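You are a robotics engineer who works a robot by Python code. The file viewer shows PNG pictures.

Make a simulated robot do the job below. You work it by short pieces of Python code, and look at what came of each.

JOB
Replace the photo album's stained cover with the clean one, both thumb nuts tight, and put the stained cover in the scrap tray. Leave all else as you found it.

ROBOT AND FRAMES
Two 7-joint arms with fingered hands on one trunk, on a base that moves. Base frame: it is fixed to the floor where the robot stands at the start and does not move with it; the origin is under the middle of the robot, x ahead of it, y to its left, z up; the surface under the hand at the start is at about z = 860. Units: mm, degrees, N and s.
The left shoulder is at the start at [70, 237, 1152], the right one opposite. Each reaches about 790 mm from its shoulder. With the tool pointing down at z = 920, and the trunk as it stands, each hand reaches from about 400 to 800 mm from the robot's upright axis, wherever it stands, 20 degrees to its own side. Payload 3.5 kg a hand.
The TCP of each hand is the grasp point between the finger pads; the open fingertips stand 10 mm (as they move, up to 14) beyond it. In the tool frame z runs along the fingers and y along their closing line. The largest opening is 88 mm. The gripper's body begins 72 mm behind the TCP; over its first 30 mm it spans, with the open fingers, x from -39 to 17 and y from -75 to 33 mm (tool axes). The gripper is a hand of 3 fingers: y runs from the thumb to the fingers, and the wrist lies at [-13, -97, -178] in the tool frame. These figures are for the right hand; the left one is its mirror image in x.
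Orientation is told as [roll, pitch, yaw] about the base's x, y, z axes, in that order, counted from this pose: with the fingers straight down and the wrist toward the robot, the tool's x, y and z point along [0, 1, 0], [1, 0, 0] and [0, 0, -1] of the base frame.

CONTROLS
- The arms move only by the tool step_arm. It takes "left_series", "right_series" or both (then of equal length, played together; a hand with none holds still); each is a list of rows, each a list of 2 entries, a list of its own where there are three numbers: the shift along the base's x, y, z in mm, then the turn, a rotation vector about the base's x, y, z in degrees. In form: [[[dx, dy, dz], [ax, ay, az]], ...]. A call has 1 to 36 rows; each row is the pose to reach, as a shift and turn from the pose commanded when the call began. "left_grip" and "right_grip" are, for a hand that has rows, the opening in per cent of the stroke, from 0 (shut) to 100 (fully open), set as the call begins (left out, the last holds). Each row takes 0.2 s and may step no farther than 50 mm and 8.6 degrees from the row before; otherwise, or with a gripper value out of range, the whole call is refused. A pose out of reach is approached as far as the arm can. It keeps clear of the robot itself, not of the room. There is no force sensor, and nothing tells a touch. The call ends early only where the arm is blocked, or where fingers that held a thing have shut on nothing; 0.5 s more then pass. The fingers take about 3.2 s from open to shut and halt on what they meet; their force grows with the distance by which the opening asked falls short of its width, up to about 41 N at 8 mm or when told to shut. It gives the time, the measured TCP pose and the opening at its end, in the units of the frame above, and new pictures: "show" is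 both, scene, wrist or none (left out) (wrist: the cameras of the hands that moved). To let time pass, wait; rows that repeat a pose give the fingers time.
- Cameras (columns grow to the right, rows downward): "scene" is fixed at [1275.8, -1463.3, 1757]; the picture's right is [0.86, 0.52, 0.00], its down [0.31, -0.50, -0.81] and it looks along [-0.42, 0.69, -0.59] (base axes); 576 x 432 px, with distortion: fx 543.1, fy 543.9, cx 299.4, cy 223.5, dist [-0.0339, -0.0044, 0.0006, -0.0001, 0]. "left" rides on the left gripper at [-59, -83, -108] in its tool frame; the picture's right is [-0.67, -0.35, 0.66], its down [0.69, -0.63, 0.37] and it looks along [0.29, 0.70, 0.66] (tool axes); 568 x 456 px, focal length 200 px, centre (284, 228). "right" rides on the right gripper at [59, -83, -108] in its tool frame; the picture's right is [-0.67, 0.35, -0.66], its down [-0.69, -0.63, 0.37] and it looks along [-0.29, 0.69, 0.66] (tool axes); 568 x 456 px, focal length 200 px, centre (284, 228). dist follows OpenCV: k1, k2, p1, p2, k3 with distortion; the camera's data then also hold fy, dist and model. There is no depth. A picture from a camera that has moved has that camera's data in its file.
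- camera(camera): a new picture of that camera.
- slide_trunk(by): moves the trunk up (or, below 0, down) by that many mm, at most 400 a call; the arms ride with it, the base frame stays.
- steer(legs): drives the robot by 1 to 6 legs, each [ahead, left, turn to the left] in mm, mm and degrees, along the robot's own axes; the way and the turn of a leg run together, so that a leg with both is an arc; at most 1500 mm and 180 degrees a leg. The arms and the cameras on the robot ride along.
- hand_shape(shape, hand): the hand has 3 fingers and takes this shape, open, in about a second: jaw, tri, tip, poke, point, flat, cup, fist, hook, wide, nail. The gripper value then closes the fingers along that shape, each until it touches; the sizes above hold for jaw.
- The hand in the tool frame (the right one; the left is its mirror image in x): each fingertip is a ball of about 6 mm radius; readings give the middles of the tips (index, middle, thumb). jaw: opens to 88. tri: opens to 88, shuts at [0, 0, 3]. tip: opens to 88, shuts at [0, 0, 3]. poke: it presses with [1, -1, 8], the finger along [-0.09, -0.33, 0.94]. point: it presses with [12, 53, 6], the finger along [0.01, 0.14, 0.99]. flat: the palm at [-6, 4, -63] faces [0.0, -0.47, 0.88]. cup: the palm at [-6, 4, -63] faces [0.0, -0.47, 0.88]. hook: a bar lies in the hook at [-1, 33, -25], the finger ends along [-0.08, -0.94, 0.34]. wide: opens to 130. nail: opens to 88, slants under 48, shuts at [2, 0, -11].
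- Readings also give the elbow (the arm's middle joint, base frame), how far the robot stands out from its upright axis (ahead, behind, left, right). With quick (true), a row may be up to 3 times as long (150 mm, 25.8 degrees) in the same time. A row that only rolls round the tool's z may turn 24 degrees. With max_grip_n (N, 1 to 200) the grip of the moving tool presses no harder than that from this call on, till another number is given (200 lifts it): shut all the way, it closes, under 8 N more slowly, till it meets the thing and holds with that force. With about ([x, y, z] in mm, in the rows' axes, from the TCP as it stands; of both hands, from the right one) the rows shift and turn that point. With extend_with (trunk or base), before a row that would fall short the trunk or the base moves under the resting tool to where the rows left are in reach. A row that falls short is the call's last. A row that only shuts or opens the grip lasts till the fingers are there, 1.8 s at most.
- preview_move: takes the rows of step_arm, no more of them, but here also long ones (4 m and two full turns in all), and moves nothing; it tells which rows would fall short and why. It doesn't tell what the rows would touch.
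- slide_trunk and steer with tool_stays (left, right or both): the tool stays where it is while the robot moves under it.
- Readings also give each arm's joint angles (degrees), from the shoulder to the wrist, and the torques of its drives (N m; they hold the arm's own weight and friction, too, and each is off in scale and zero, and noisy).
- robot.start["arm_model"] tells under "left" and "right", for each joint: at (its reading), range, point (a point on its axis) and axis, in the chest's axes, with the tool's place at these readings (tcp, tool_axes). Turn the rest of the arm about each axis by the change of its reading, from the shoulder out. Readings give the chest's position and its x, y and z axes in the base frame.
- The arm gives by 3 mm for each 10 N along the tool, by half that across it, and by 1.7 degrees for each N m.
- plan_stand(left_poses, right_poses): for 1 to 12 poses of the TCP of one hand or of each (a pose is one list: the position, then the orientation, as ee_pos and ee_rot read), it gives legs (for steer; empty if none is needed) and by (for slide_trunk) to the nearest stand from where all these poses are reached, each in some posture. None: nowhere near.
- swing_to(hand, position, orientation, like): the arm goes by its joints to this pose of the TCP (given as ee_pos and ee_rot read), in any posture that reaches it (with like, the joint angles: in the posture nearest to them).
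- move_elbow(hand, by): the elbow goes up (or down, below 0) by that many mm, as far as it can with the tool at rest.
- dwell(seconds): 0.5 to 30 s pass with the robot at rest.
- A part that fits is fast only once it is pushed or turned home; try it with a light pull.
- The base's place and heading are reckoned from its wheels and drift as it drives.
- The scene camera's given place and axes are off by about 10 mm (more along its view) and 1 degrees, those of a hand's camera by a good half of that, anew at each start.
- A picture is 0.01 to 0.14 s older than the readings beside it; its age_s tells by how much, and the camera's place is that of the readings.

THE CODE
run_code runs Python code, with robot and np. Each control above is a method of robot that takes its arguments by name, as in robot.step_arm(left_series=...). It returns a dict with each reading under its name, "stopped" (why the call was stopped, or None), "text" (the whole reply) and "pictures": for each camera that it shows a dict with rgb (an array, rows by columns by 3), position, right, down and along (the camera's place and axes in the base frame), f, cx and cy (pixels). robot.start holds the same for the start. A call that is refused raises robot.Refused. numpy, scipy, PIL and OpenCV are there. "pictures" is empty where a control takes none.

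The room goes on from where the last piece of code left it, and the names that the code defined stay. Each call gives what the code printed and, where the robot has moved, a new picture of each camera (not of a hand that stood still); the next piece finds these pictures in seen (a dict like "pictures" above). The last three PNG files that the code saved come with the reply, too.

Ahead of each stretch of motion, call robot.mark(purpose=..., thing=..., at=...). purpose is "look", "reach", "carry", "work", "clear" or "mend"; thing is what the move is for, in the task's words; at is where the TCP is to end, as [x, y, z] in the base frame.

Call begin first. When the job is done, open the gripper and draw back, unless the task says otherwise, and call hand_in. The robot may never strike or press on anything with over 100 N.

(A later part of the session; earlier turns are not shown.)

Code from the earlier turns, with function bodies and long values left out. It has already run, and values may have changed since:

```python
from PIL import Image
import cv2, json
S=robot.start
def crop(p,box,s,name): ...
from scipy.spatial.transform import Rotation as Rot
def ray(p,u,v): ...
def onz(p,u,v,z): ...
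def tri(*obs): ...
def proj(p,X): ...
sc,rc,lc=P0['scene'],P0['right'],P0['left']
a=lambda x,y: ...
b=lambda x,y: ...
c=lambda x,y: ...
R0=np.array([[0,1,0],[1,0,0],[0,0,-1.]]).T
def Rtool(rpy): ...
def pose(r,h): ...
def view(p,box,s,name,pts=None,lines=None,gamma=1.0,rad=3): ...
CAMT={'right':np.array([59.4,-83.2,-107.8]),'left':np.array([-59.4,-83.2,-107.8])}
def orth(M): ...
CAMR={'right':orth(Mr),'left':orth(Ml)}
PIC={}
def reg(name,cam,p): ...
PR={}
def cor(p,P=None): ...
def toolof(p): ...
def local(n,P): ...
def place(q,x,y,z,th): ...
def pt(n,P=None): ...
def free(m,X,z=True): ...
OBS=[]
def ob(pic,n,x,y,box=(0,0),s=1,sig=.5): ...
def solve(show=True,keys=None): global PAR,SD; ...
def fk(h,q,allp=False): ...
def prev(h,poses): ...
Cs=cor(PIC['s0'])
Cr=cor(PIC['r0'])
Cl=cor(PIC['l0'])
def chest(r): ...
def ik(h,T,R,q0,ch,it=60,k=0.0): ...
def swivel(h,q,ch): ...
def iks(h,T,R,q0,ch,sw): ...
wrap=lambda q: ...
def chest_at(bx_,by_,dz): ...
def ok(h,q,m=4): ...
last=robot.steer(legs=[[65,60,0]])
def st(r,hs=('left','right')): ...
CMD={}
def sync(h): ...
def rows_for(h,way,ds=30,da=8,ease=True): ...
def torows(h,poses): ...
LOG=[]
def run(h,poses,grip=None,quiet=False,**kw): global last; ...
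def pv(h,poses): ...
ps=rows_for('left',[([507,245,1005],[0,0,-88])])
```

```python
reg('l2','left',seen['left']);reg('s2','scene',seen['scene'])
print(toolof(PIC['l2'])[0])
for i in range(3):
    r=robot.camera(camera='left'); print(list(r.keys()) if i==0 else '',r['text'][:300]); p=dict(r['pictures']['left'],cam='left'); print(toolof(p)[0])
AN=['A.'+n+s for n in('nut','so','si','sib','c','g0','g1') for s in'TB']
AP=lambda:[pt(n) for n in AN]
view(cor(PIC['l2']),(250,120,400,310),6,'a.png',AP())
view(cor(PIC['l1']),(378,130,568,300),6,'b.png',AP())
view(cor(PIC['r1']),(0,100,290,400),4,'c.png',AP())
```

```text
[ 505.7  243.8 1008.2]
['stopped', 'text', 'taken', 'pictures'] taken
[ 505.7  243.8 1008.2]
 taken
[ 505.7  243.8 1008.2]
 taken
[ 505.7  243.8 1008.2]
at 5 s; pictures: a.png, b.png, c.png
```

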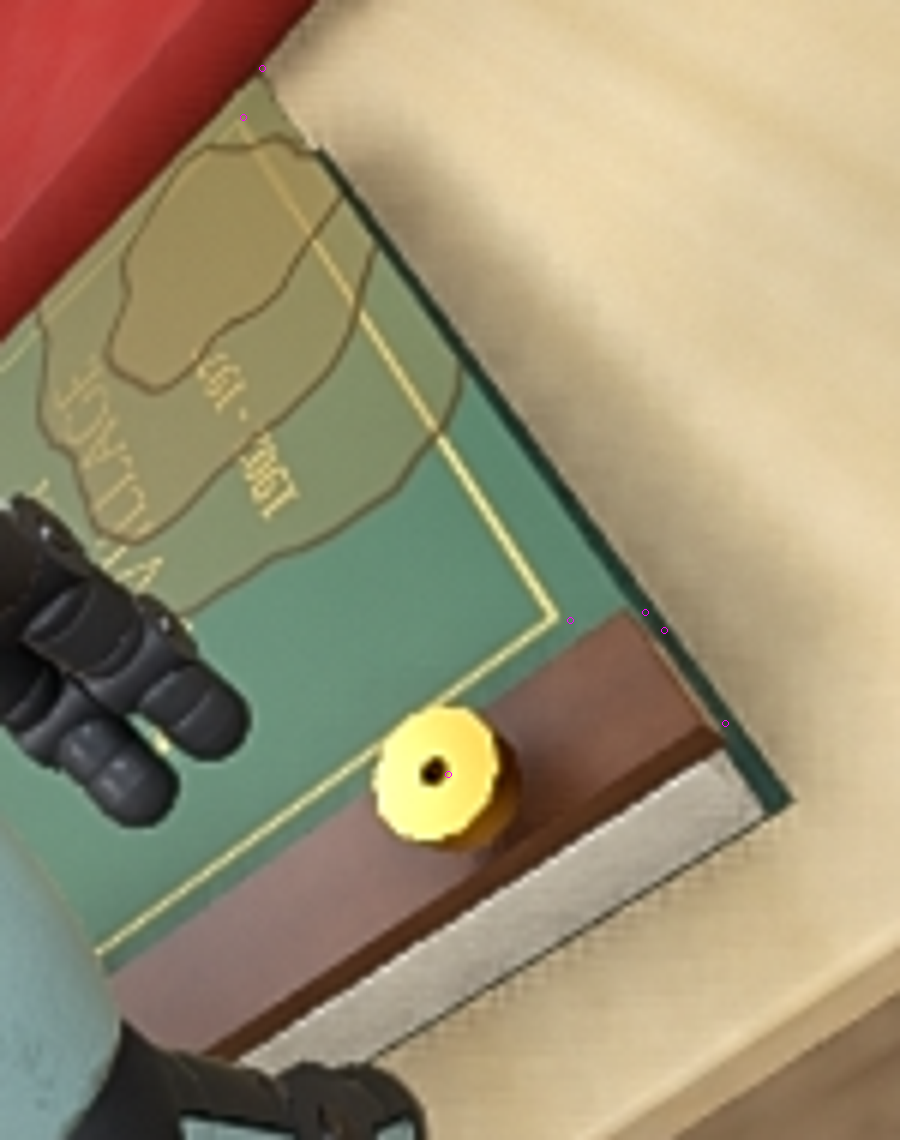

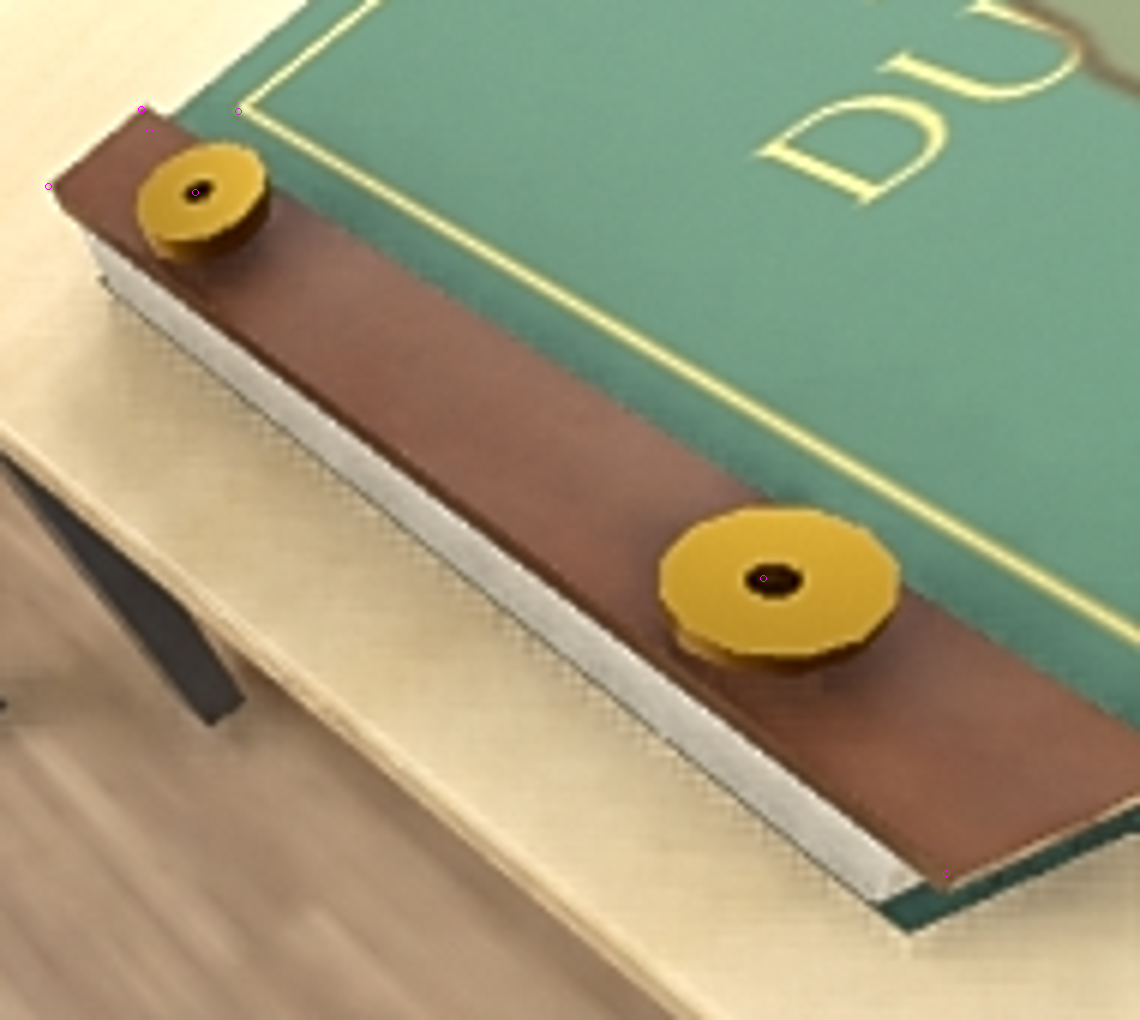

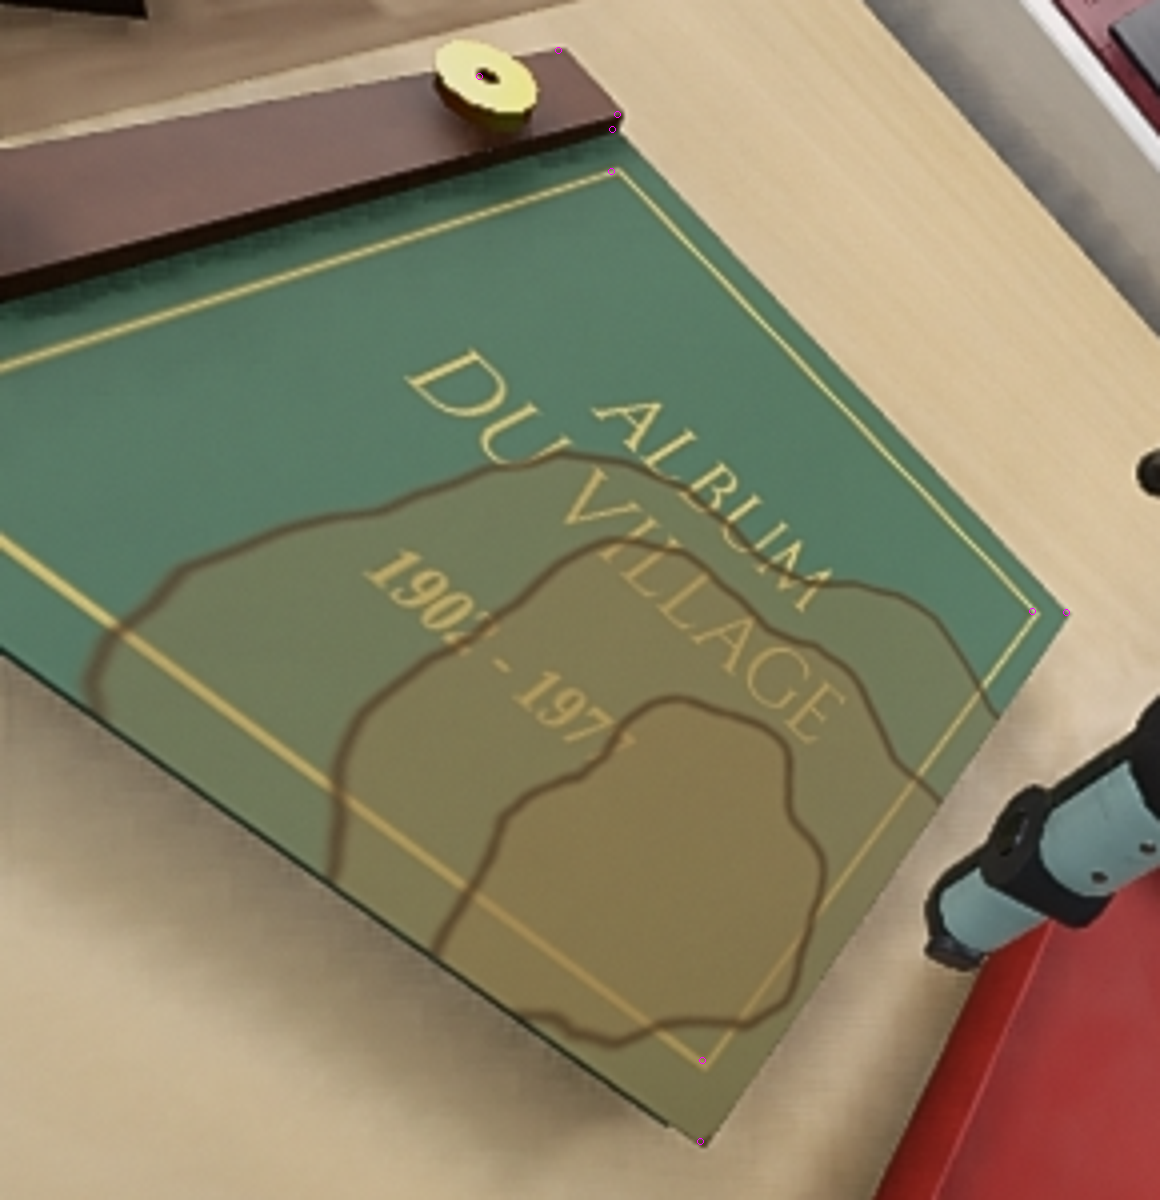

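```python
STAND=1
def reg(name,cam,p,stand=None):
    q=dict(p); q['cam']=cam; q['name']=name; q['stand']=STAND if stand is None else stand; PIC[name]=q; return q
for n in PIC: PIC[n]['name']=n; PIC[n]['stand']=0 if n[1]=='0' else 1
def addstand(k,s=2,a=.2):
    PR[f'S{k}x']=(0,s);PR[f'S{k}y']=(0,s);PR[f'S{k}a']=(0,a)
addstand(0)
def cor(p,P=None):
    P=P or PAR; cam=p['cam']; M=np.array([p['right'],p['down'],p['along']]).T
    q=dict(p); pos=p['position']+M@np.array([P[f'{cam}t{i}'] for i in range(3)])
    M2=M@Rot.from_rotvec([P[f'{cam}r{i}'] for i in range(3)],degrees=True).as_matrix()
    if cam!='scene':
        n=p.get('name')
        if f'{n}_0' in P:
            d=np.array([P[f'{n}_{i}'] for i in range(6)]); Rn=Rot.from_rotvec(d[3:],degrees=True).as_matrix(); M2=Rn@M2; pos=pos+d[:3]
        k=p.get('stand')
        if f'S{k}x' in P:
            Rs=Rot.from_rotvec([0,0,P[f'S{k}a']],degrees=True).as_matrix(); M2=Rs@M2; pos=Rs@pos+[P[f'S{k}x'],P[f'S{k}y'],0]
    q['position']=pos; q['right'],q['down'],q['along']=M2.T; k=1+P[cam+'f']; q['f']=p['f']*k
    if 'fy' in p:q['fy']=p['fy']*k
    return q
def nuis(pic):
    if PIC[pic]['cam']!='scene' and not pic.startswith('tool') and f'{pic}_0' not in PR:
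        for i in range(6): PR[f'{pic}_{i}']=(0,.5 if i<3 else .08)
def ob(pic,n,x,y,box=(0,0),s=1,sig=.4): nuis(pic); OBS.append((pic,n,box[0]+x/s-.5,box[1]+y/s-.5,sig))
# pictures in the tool frame for fingertip observations
for h in('left','right'):
    M=CAMR[h]; PIC['tool'+h]=dict(cam=h,name='tool'+h,stand=-1,position=CAMT[h],right=M[:,0],down=M[:,1],along=M[:,2],f=200.5,cx=284.,cy=228.)
OBS[:]=[o for o in OBS if not(o[0] in('r0','l0') and not isinstance(o[1],str))]
nuis('r0');nuis('l0')
ob('toolright',S['right_fingertips'][0],524,268,(215,180),7,.8);ob('toolright',S['right_fingertips'][1],594,343,(215,180),7,.8)
ob('toolleft',S['left_fingertips'][0],338,233,(220,185),6,.8);ob('toolleft',S['left_fingertips'][1],277,299,(220,185),6,.8)
ob('toolleft',last['left_fingertips'][0],210,720,(250,120),6,.8);ob('toolleft',last['left_fingertips'][1],139,788,(250,120),6,.8)
for n,x,y in[('A.nutB',435,772),('A.g0B',555,619),('A.siB',626,606),('A.soB',707,720),('A.g1B',237,124),('A.cB',257,73),('A0.soB',795,802)]: ob('l2',n,x,y,(250,120),6)
ob('l2','T.nl',551,175,sig=1);ob('l2','T.fl',181,418,sig=1.5)
for n,x,y in[('A.nutB',773,580),('A.nutT',199,191),('A.g0T',243,107),('A.siT',146,104),('A.soT',51,183),('A.soB',945,886),('A0.soB',907,936)]: ob('l1',n,x,y,(378,130),6)
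for n,x,y in[('A.nutT',487,76),('A.g0T',619,171),('A.siT',624,114),('A.soT',565,47),('A.sibT',620,131),('A.g1T',1037,613),('A.cT',1071,614),('A.g1B',706,1069),('A.cB',705,1148)]: ob('r1',n,x,y,(0,100),4)
MAIN=lambda:[k for k in PR if '_' not in k]
solve(keys=MAIN()); print(pt('A.nutB'),pt('A.nutT'))
X=pt('A.nutB')
r=run('left',rows_for('left',[([X[0],X[1],950],[0,0,-135])]))
```

```text
rms 0.81
  big l0 A.soB [-1.8 -0.4]
  big l0 A.siB [ 0.4 -1.3]
  big s0 Y.t1 [ 2.5 -0.4]
  big l1 A.soB [ 1.5 -1.3]
scenet0 5.44±6.45; scener0 -0.43±0.16; scenet1 -2.46±5.07; scener1 -0.71±0.19; scenet2 -11.06±9.55; scener2 -0.37±0.17; scenef -0.00±0.00; leftt0 -2.71±0.61; leftr0 -0.31±0.19; leftt1 -2.77±0.72; leftr1 -0.05±0.16; leftt2 4.64±1.28; leftr2 -0.68±0.14; leftf 0.00±0.00; rightt0 3.61±0.93; rightr0 -0.61±0.23; rightt1 1.88±0.93; rightr1 0.50±0.21; rightt2 -3.77±1.60; rightr2 0.21±0.14; rightf 0.00±0.00; zt 861.98±1.39; ax 570.39±0.74; ay 184.17±0.56; ath -4.99±0.18; zc 900.99±1.09; hs 9.44±0.39; L 226.09±0.78; W 29.45±0.33; sp 136.32±0.64; D 290.23±0.83; gu 98.85±0.38; gw0 29.55±0.29; gw1 276.46±0.81; hn 15.07±0.48; bx 785.86±3.10; by -572.51±3.36; bth 175.95±0.23; zb 884.85±1.57; flx 929.14±3.22; fly 235.50±2.01; nlx 306.30±1.21; nly 240.18±1.05; t1x 336.90±2.33; t1y -163.39±2.81; t2x 616.31±2.13; t2y -176.51±1.71; t3x 616.15±3.43; t3y -538.53±3.89; t4x 327.27±4.32; t4y -536.11±4.38; zy 898.31±1.70; S0x -0.65±0.68; S0y 0.07±0.99; S0a -0.13±0.09
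[502.5 190.1 925.5] [638.3 178.2 925.5]
t 7.4 stopped None base [68.4, 55.9, -0.0] chest [80.5, 59.0, 1148.7]
left [501.0, 188.8, 951.6] [0.2, -0.1, -135.2] gap 44.9 q [62.7, 44.3, -38.1, 94.0, 151.3, -126.6, -29.8] el [379.2, 441.5, 1051.9] 
   tips [[-6.2, 29.0, 2.1], [8.7, 27.3, 3.3], [0.0, -29.4, 2.1]] tq [12.66, 4.2, 5.53, 1.41, 0.28, 0.4, -0.01]
   cmd [502.5 190.1 950. ] err [-1.5 -1.3  1.6]
at 7 s; pictures: scene, left
```

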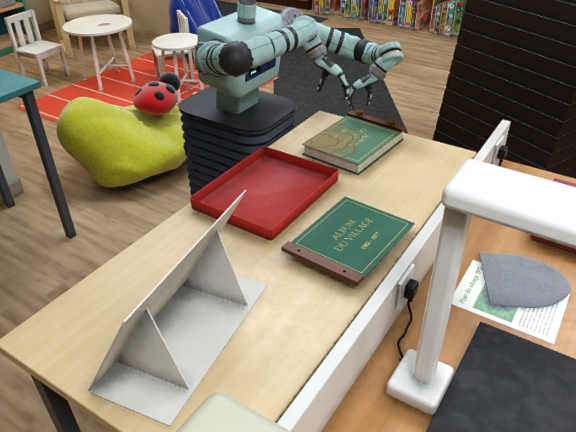

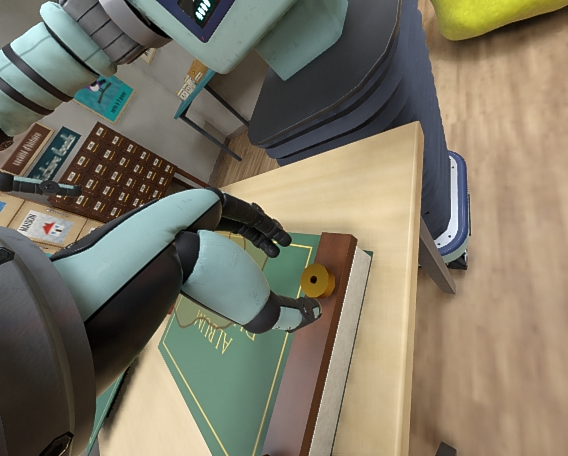

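```python
reg('l3','left',seen['left']);print(toolof(PIC['l3'])[0])
def circ(X,r,n=48): a_=np.linspace(0,2*np.pi,n+1); return np.array(X)+np.c_[r*np.cos(a_),r*np.sin(a_),0*a_]
view(cor(PIC['l3']),(270,220,380,335),10,'a.png',AP())
view(cor(PIC['l3']),(290,252,345,307),18,'b.png',AP(),[circ(pt('A.nutB'),12.5),circ(pt('A.nutB')-[0,0,10],12.5)],gamma=.6)
view(cor(PIC['l3']),(140,300,300,456),6,'c.png',AP())
```

```text
[501.  188.2 951.9]
at 7 s; pictures: a.png, b.png, c.png
```

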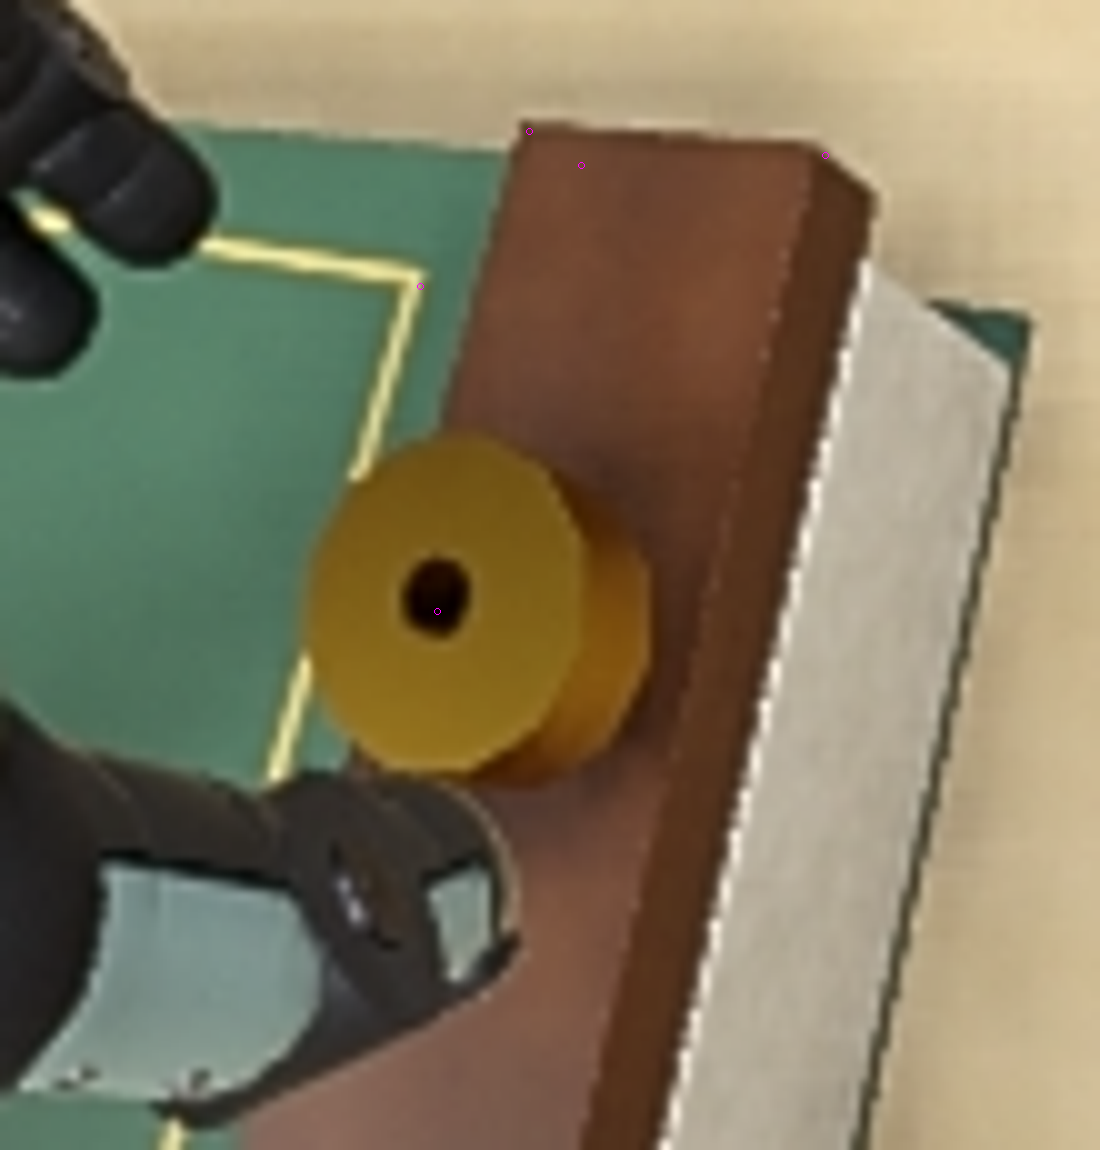

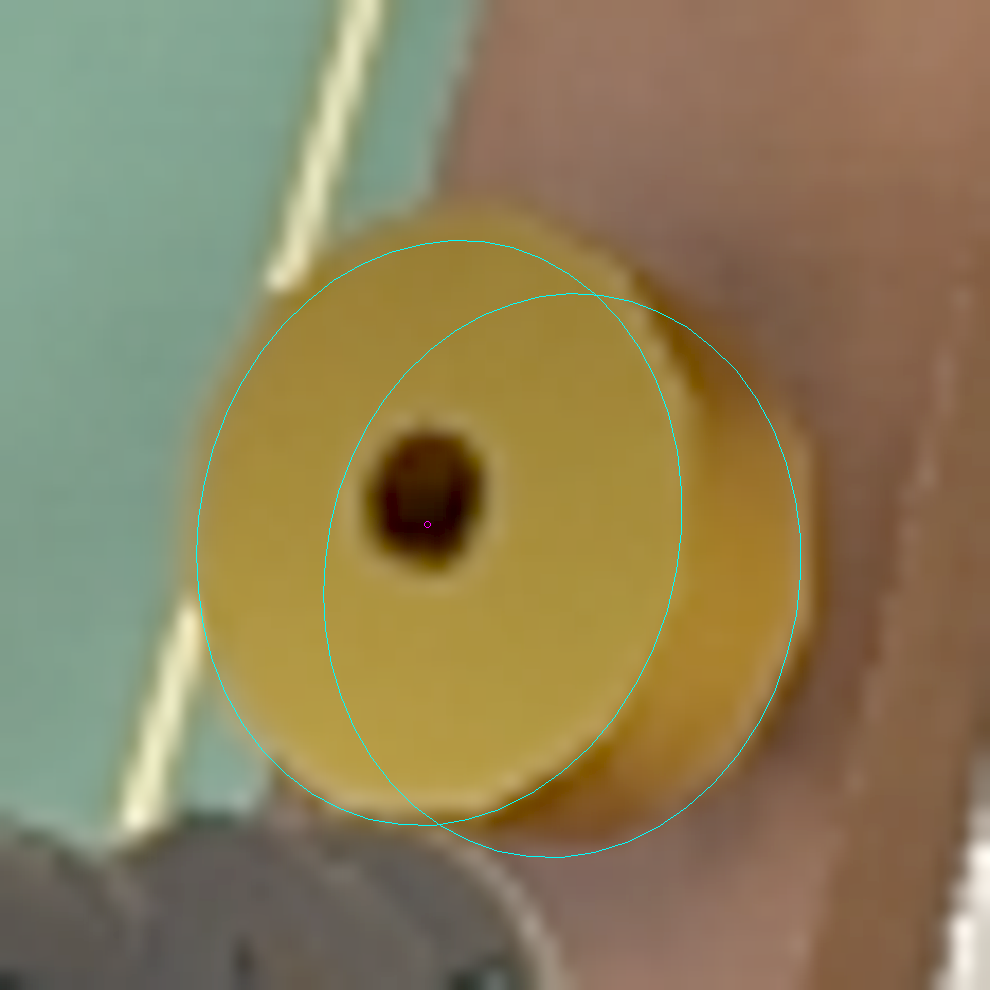

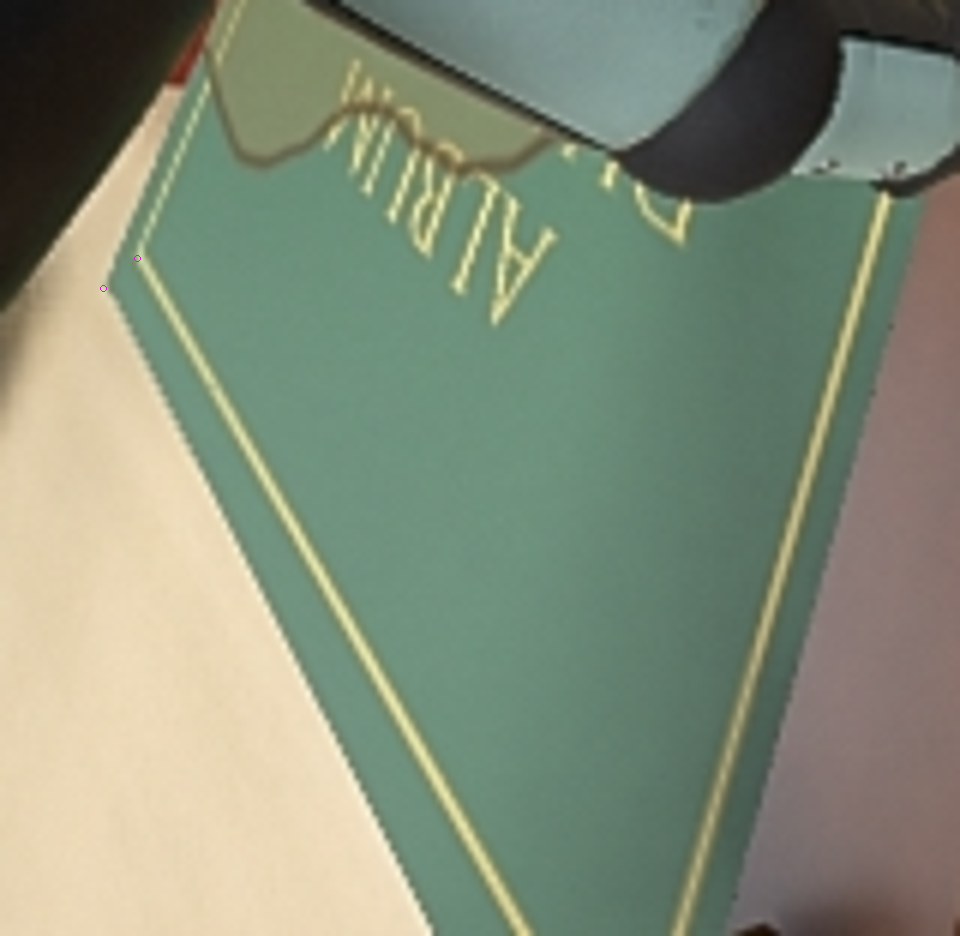

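```python
for n,x,y in[('A.nutB',437,597),('A.g0B',414,279),('A.siB',522,121),('A.soB',820,145),('A0.soB',1032,316)]: ob('l3',n,x,y,(270,220),10)
for n,x,y in[('A.g1T',140,254),('A.cT',106,285)]: ob('l3',n,x,y,(140,300),6)
solve(keys=MAIN()[7:34]); print(pt('A.nutB'),pt('A.nutT'))
CMD['left'][0]=CMD['left'][0]+[-1.5,-1.6,1.9]
NC=np.array([1.3,0,0])  # nut axis in the left tool frame
def nutpose(X,z,yaw):
    e=[0,0,yaw]; p=np.array([X[0],X[1],z])-Rtool(e)@NC; return (p,np.array(e,float))
XB=pt('A.nutB'); zg=XB[2]-1.8
r=run('left',rows_for('left',[nutpose(XB,zg,-135)],ds=12),grip=42,show='wrist')
reg('l4','left',r['pictures']['left'])
view(cor(PIC['l4']),(240,210,360,335),9,'a.png',AP())
```

```text
rms 0.79
  big l0 A.soB [-1.9 -0.4]
  big l0 A.siB [ 0.4 -1.3]
  big s0 Y.t1 [ 2.4 -0.4]
  big l1 A.soB [ 1.4 -1.3]
leftt0 -2.51±0.52; leftr0 -0.32±0.16; leftt1 -2.83±0.58; leftr1 -0.10±0.13; leftt2 3.92±1.02; leftr2 -0.64±0.12; leftf 0.00±0.00; rightt0 3.61±0.93; rightr0 -0.61±0.22; rightt1 1.93±0.90; rightr1 0.49±0.21; rightt2 -4.08±1.50; rightr2 0.21±0.13; rightf 0.00±0.00; zt 862.26±1.19; ax 569.91±0.54; ay 184.25±0.50; ath -4.98±0.16; zc 901.37±0.90; hs 9.48±0.36; L 225.94±0.71; W 29.55±0.29; sp 136.38±0.56; D 290.06±0.77; gu 98.73±0.34; gw0 29.61±0.27; gw1 276.30±0.75
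[502.  190.2 925.7] [637.8 178.3 925.7]
t 8.6 stopped None base [68.4, 55.9, -0.0] chest [80.7, 58.8, 1148.7]
left [501.0, 191.4, 924.3] [0.1, -0.1, -135.2] gap 35.7 q [59.4, 42.8, -37.9, 93.2, 147.5, -126.0, -32.6] el [373.0, 438.7, 1031.1] 
   tips [[-4.6, 24.1, 4.0], [8.7, 23.9, 2.9], [-0.6, -24.0, 1.4]] tq [12.96, 5.02, 5.14, 1.98, 0.3, 0.28, 0.03]
   cmd [501.1 191.1 923.9] err [-0.1  0.3  0.4]
at 9 s; pictures: scene, left, a.png
```

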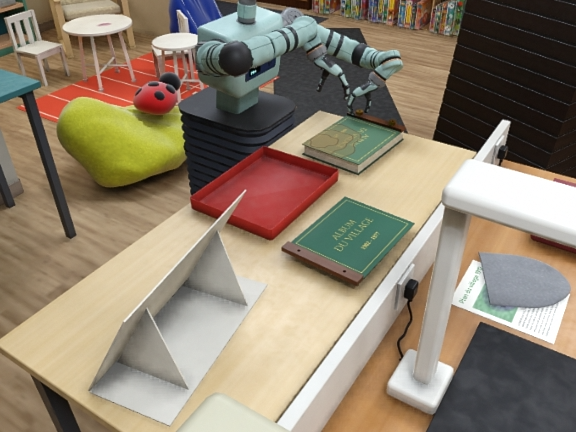

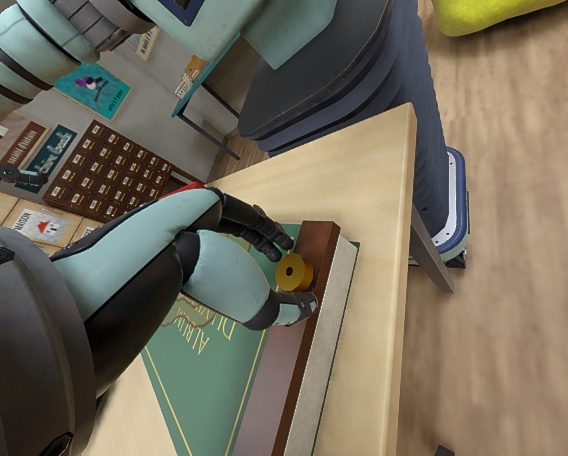

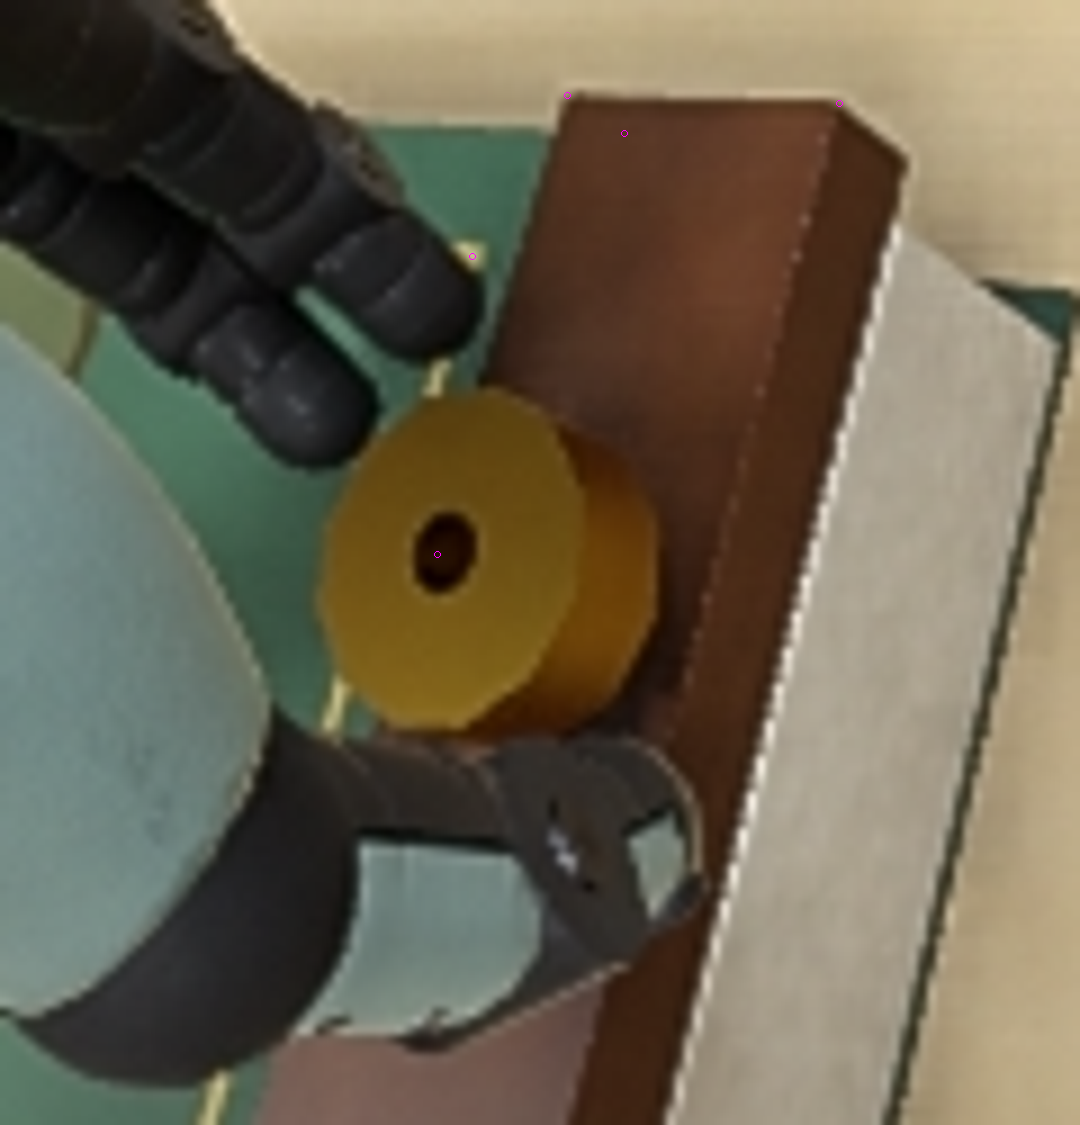

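```python
robot.mark(purpose='work',thing='near thumb nut',at=[float(v) for v in CMD['left'][0]])
def here(h): return (CMD[h][0].copy(),Rot.from_matrix(CMD[h][1]@R0.T).as_euler('xyz',degrees=True))
r=run('left',[here('left')],grip=16,max_grip_n=28,show='wrist')
reg('l5','left',r['pictures']['left'])
view(cor(PIC['l5']),(240,210,360,335),9,'a.png',AP())
```

```text
t 9.9 stopped None base [68.4, 56.0, -0.0] chest [81.5, 58.5, 1148.9]
left [502.9, 192.6, 923.9] [0.1, -0.1, -135.1] gap 17.3 q [59.4, 42.9, -37.9, 93.2, 147.5, -126.1, -32.7] el [370.5, 442.5, 1032.7] 
   tips [[-12.5, 7.3, 1.0], [8.8, 15.2, 2.8], [0.7, -14.8, 2.7]] tq [12.55, 2.92, 5.32, 2.86, 0.96, 1.09, -0.03]
   cmd [501.1 191.1 923.9] err [ 1.8  1.5 -0. ]
at 10 s; pictures: scene, left, a.png
```

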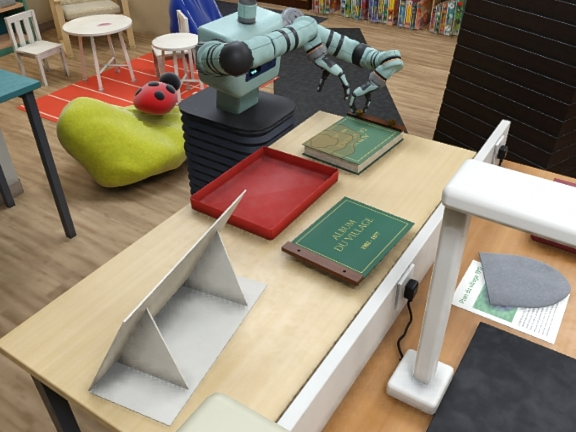

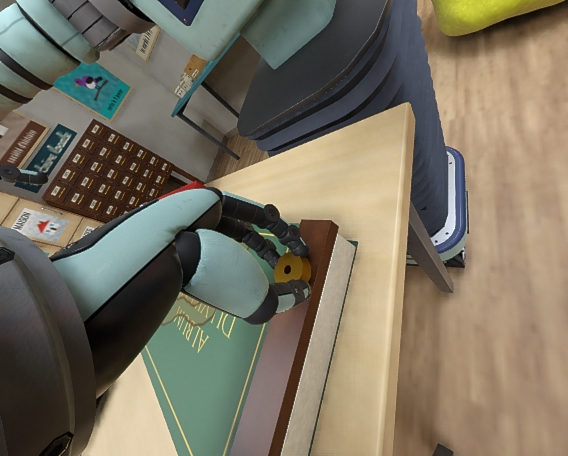

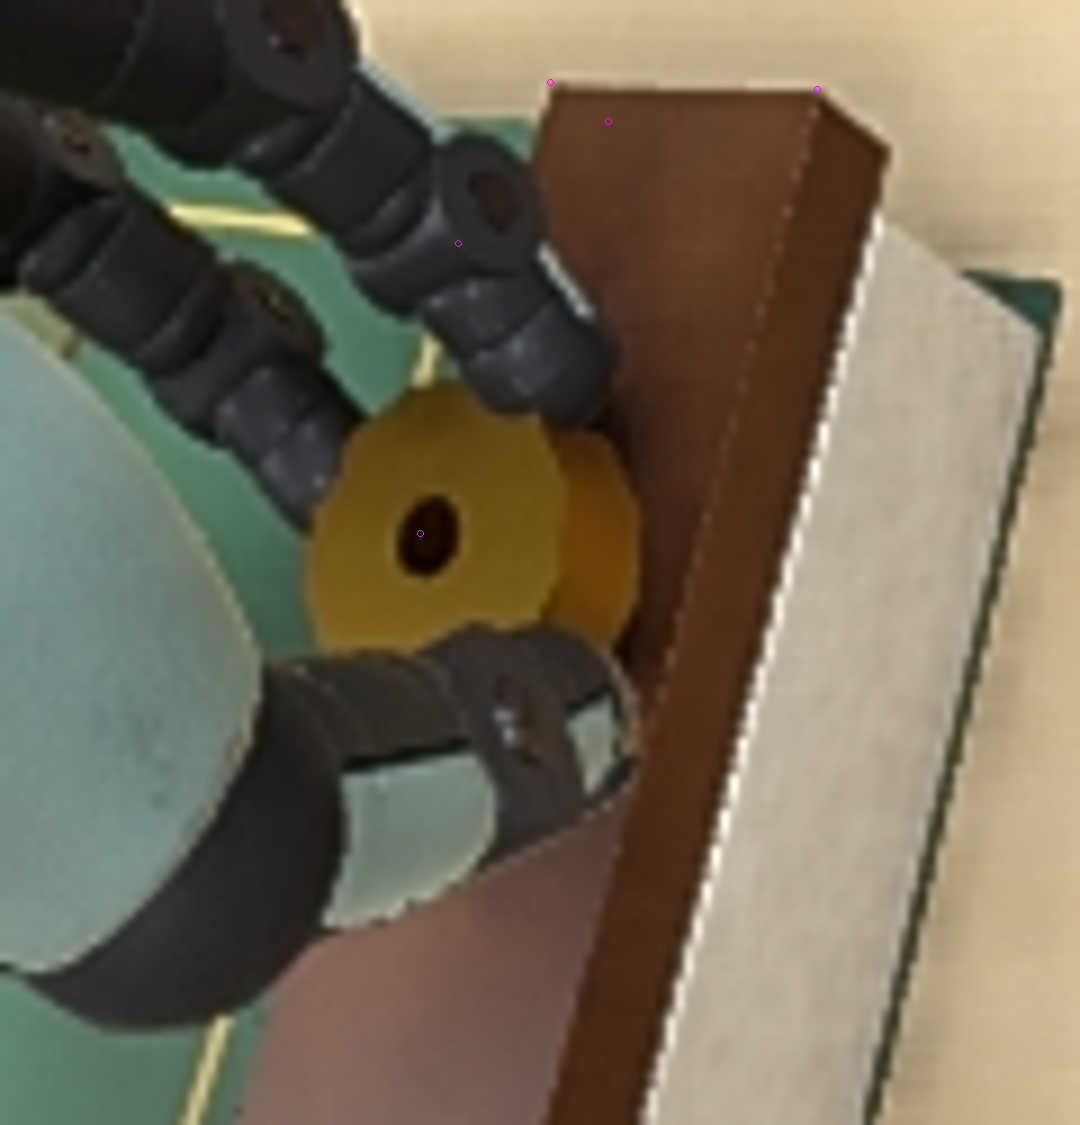

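```python
def arc(X,z0,z1,y0,y1,da=12,ease=True):
    n=int(np.ceil(abs(y1-y0)/da)); w=np.r_[.5,np.ones(n-1),.5] if ease else np.ones(n)
    return [nutpose(X,z0+(z1-z0)*s,y0+(y1-y0)*s) for s in np.cumsum(w)/w.sum()]
NP=5
def snap(r,cam='left',box=(225,195,375,350),s=7,name='a.png',pts=None,**k):
    global NP; NP+=1; n=f'{cam[0]}{NP}'; reg(n,cam,r['pictures'][cam]); print('pic',n,box,s)
    view(cor(PIC[n]),box,s,name,AP() if pts is None else pts,**k); return n
r=run('left',arc(XB,zg,zg+.2,-135,-85,da=10),show='wrist');snap(r)
```

```text
t 11.7 stopped None base [68.4, 55.9, -0.0] chest [78.7, 59.4, 1148.9]
left [499.2, 191.0, 924.3] [-0.1, -0.1, -85.0] gap 18.1 q [45.4, 48.5, -27.5, 112.8, 114.0, -96.9, -0.3] el [314.9, 484.2, 1003.3] 
   tips [[-4.7, 12.5, 2.0], [8.8, 15.2, 2.8], [-2.0, -15.6, 2.0]] tq [12.23, 5.7, 6.36, 1.1, -0.64, 0.76, -0.13]
   cmd [500.7 190.  924.1] err [-1.5  1.   0.2]
pic l6 (225, 195, 375, 350) 7
at 12 s; pictures: scene, left, a.png
```

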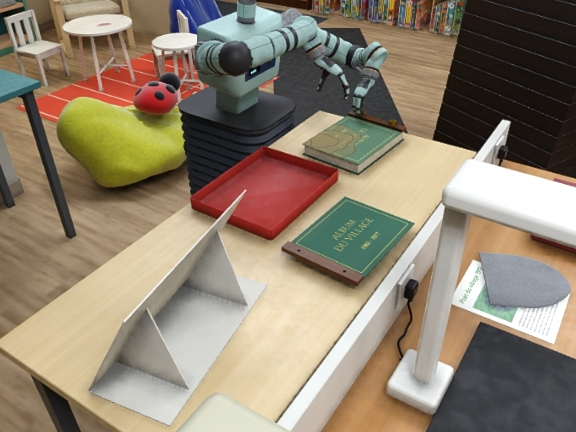

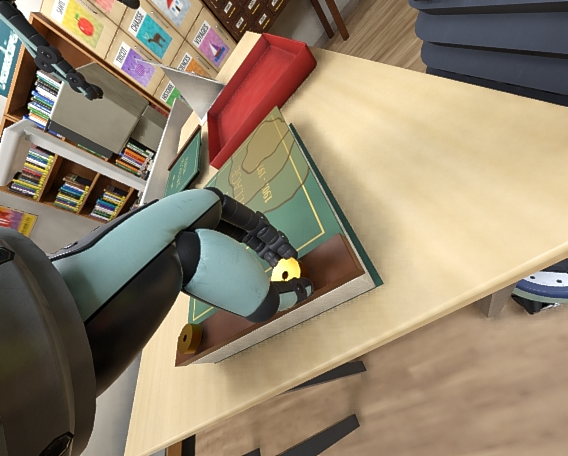

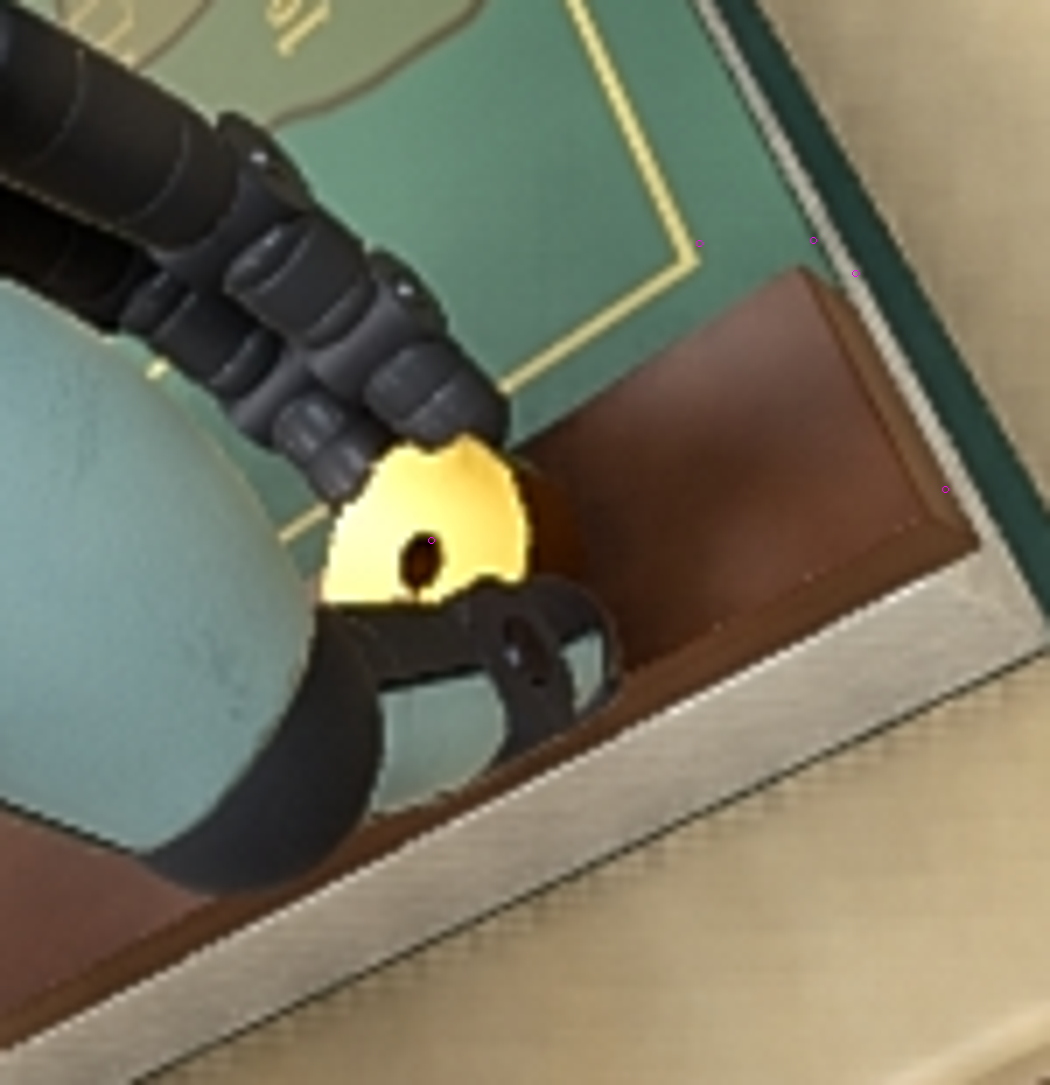

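```python
def darkc(p,uv,rad=6):
    g=p['rgb'].astype(float)[...,:2].mean(2); u,v=uv
    for it in range(4):
        U,V=np.meshgrid(np.arange(int(u)-rad-1,int(u)+rad+3),np.arange(int(v)-rad-1,int(v)+rad+3)); m=(U-u)**2+(V-v)**2<=rad**2
        G=g[V,U]; lo=np.percentile(G[m],5); hi=np.percentile(G[m],75); w=np.clip((hi*.85+lo*.15-G)/(.7*(hi-lo)),0,1)*m
        u,v=(w*U).sum()/w.sum(),(w*V).sum()/w.sum()
    return np.array([u,v])
def rect(p,C,R,half,res=.05,gamma=.7):
    """top view of plane through C with axes R[:,0],R[:,1]"""
    g=np.arange(-half,half,res);A,B=np.meshgrid(g,-g);X=np.array(C)+A[...,None]*R[:,0]+B[...,None]*R[:,1]
    uv=proj(p,X.reshape(-1,3)).reshape(len(g),len(g),2).astype(np.float32)
    im=cv2.remap(p['rgb'],uv[...,0],uv[...,1],cv2.INTER_CUBIC); return (255*(im/255.)**gamma).astype(np.uint8)
def nutview(n,z=None,uv=(288,271)):
    p=cor(PIC[n]); t,R=toolof(PIC[n]); c_=darkc(p,uv); X=onz(p,*c_,z if z else t[2]+1.8)
    print(n,'px',c_.round(1),'world',X,'tool',R.T@(X-t),'tcp',t)
    return rect(p,X,np.c_[-R[:,0],R[:,1]],20,.1)
Image.fromarray(np.hstack([nutview(n,925.7) for n in('l4','l5','l6')])).save('a.png')
```

```text
l4 px [288.9 270.9] world [501.7 190.8 925.7] tool [-0.2 -1.2 -2.5] tcp [501.  189.8 923.2]
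l5 px [287.1 269.2] world [502.2 191.  925.7] tool [ 0.6  1.1 -2.3] tcp [502.5 192.2 923.4]
l6 px [284.6 274.9] world [504.1 191.5 925.7] tool [ 4.9 -0.6 -1.5] tcp [499.2 190.6 924.2]
at 12 s; pictures: a.png
```

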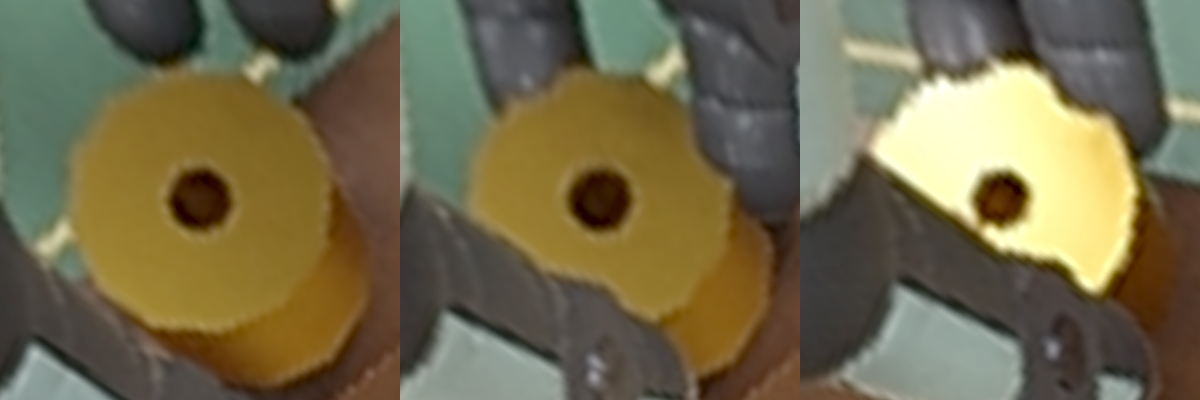

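```python
XB=np.array([503.8,191.2,925.7])
r=run('left',arc(XB,zg+.2,zg+.8,-85,45,da=12),show='wrist');n=snap(r)
Image.fromarray(np.hstack([nutview(n,925.7) for n in('l5','l6',n)])).save('b.png')
```

```text
t 15.7 stopped stopped in row 12 (left hand): the held thing left the tool; the commanded pose is now the measured one base [68.3, 55.9, -0.0] chest [81.3, 57.4, 1149.2]
left [506.4, 189.5, 925.4] [0.1, 0.0, 44.8] gap 15.4 q [136.4, 30.3, -134.7, 121.1, 101.6, -68.6, 172.2] el [376.9, 277.0, 1349.1] 
   tips [[-5.5, 13.1, 2.8], [9.0, 13.3, 2.8], [-0.3, -16.9, 2.7]] tq [10.63, 3.08, 1.75, -1.06, 0.18, -0.27, -0.07]
   cmd [504.7 190.3 924.7] err [ 1.7 -0.8  0.7]
time_s: 15.7
left_ee_pos: [506.4, 189.5, 925.4]
left_ee_rot: [0.1, 0.0, 44.8]
left_finger_gap: 15.4
left_shape: jaw
left_fingertips: [[-5.5, 13.1, 2.8], [9.0, 13.3, 2.8], [-0.3, -16.9, 2.7]]
left_joint angles: [136.4, 30.3, -134.7, 121.1, 101.6, -68.6, 172.2]
left_joint torques: [10.63, 3.08, 1.75, -1.06, 0.18, -0.27, -0.07]
left_elbow: [376.9, 277.0, 1349.1]
right_ee_pos: [517.5, -46.6, 1082.5]
right_ee_rot: [0.1, 0.3, 0.0]
right_finger_gap: 87.7
right_shape: jaw
right_fingertips: [[4.9, 49.3, 2.4], [-9.6, 49.9, 3.2], [-0.2, -49.9, 1.8]]
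right_joint angles: [104.9, 63.1, -71.0, 126.4, -140.2, 105.6, -125.6]
right_joint torques: [11.65, 3.23, 4.72, -2.28, -0.51, -0.08, 0.33]
right_elbow: [374.8, -343.8, 1258.5]
left joints allow a turn about the tool's z of: [360.0, -40.0]
trunk travel left (down, up): [-226.0, 229.0]
robot x, y, heading: [68.3, 55.9, -0.0]
stands out: [517.0, 264.0, 293.0, 463.0]
chest position: [81.3, 57.4, 1149.2]
chest axes: [[0.9898, 0.0005, -0.1422], [-0.0004, 1.0, 0.0007], [0.1422, -0.0007, 0.9898]]
stopped in row 12 (left hand): the held thing left the tool; the commanded pose is now the measured one
pic l7 (225, 195, 375, 350) 7
l5 px [287.1 269.2] world [502.2 191.  925.7] tool [ 0.6  1.1 -2.3] tcp [502.5 192.2 923.4]
l6 px [284.6 274.9] world [504.1 191.5 925.7] tool [ 4.9 -0.6 -1.5] tcp [499.2 190.6 924.2]
l7 px [282.9 264.9] world [509.8 198.3 925.7] tool [4.  8.6 0.5] tcp [506.5 189.4 926.2]
at 16 s; pictures: scene, left, a.png, b.png
```

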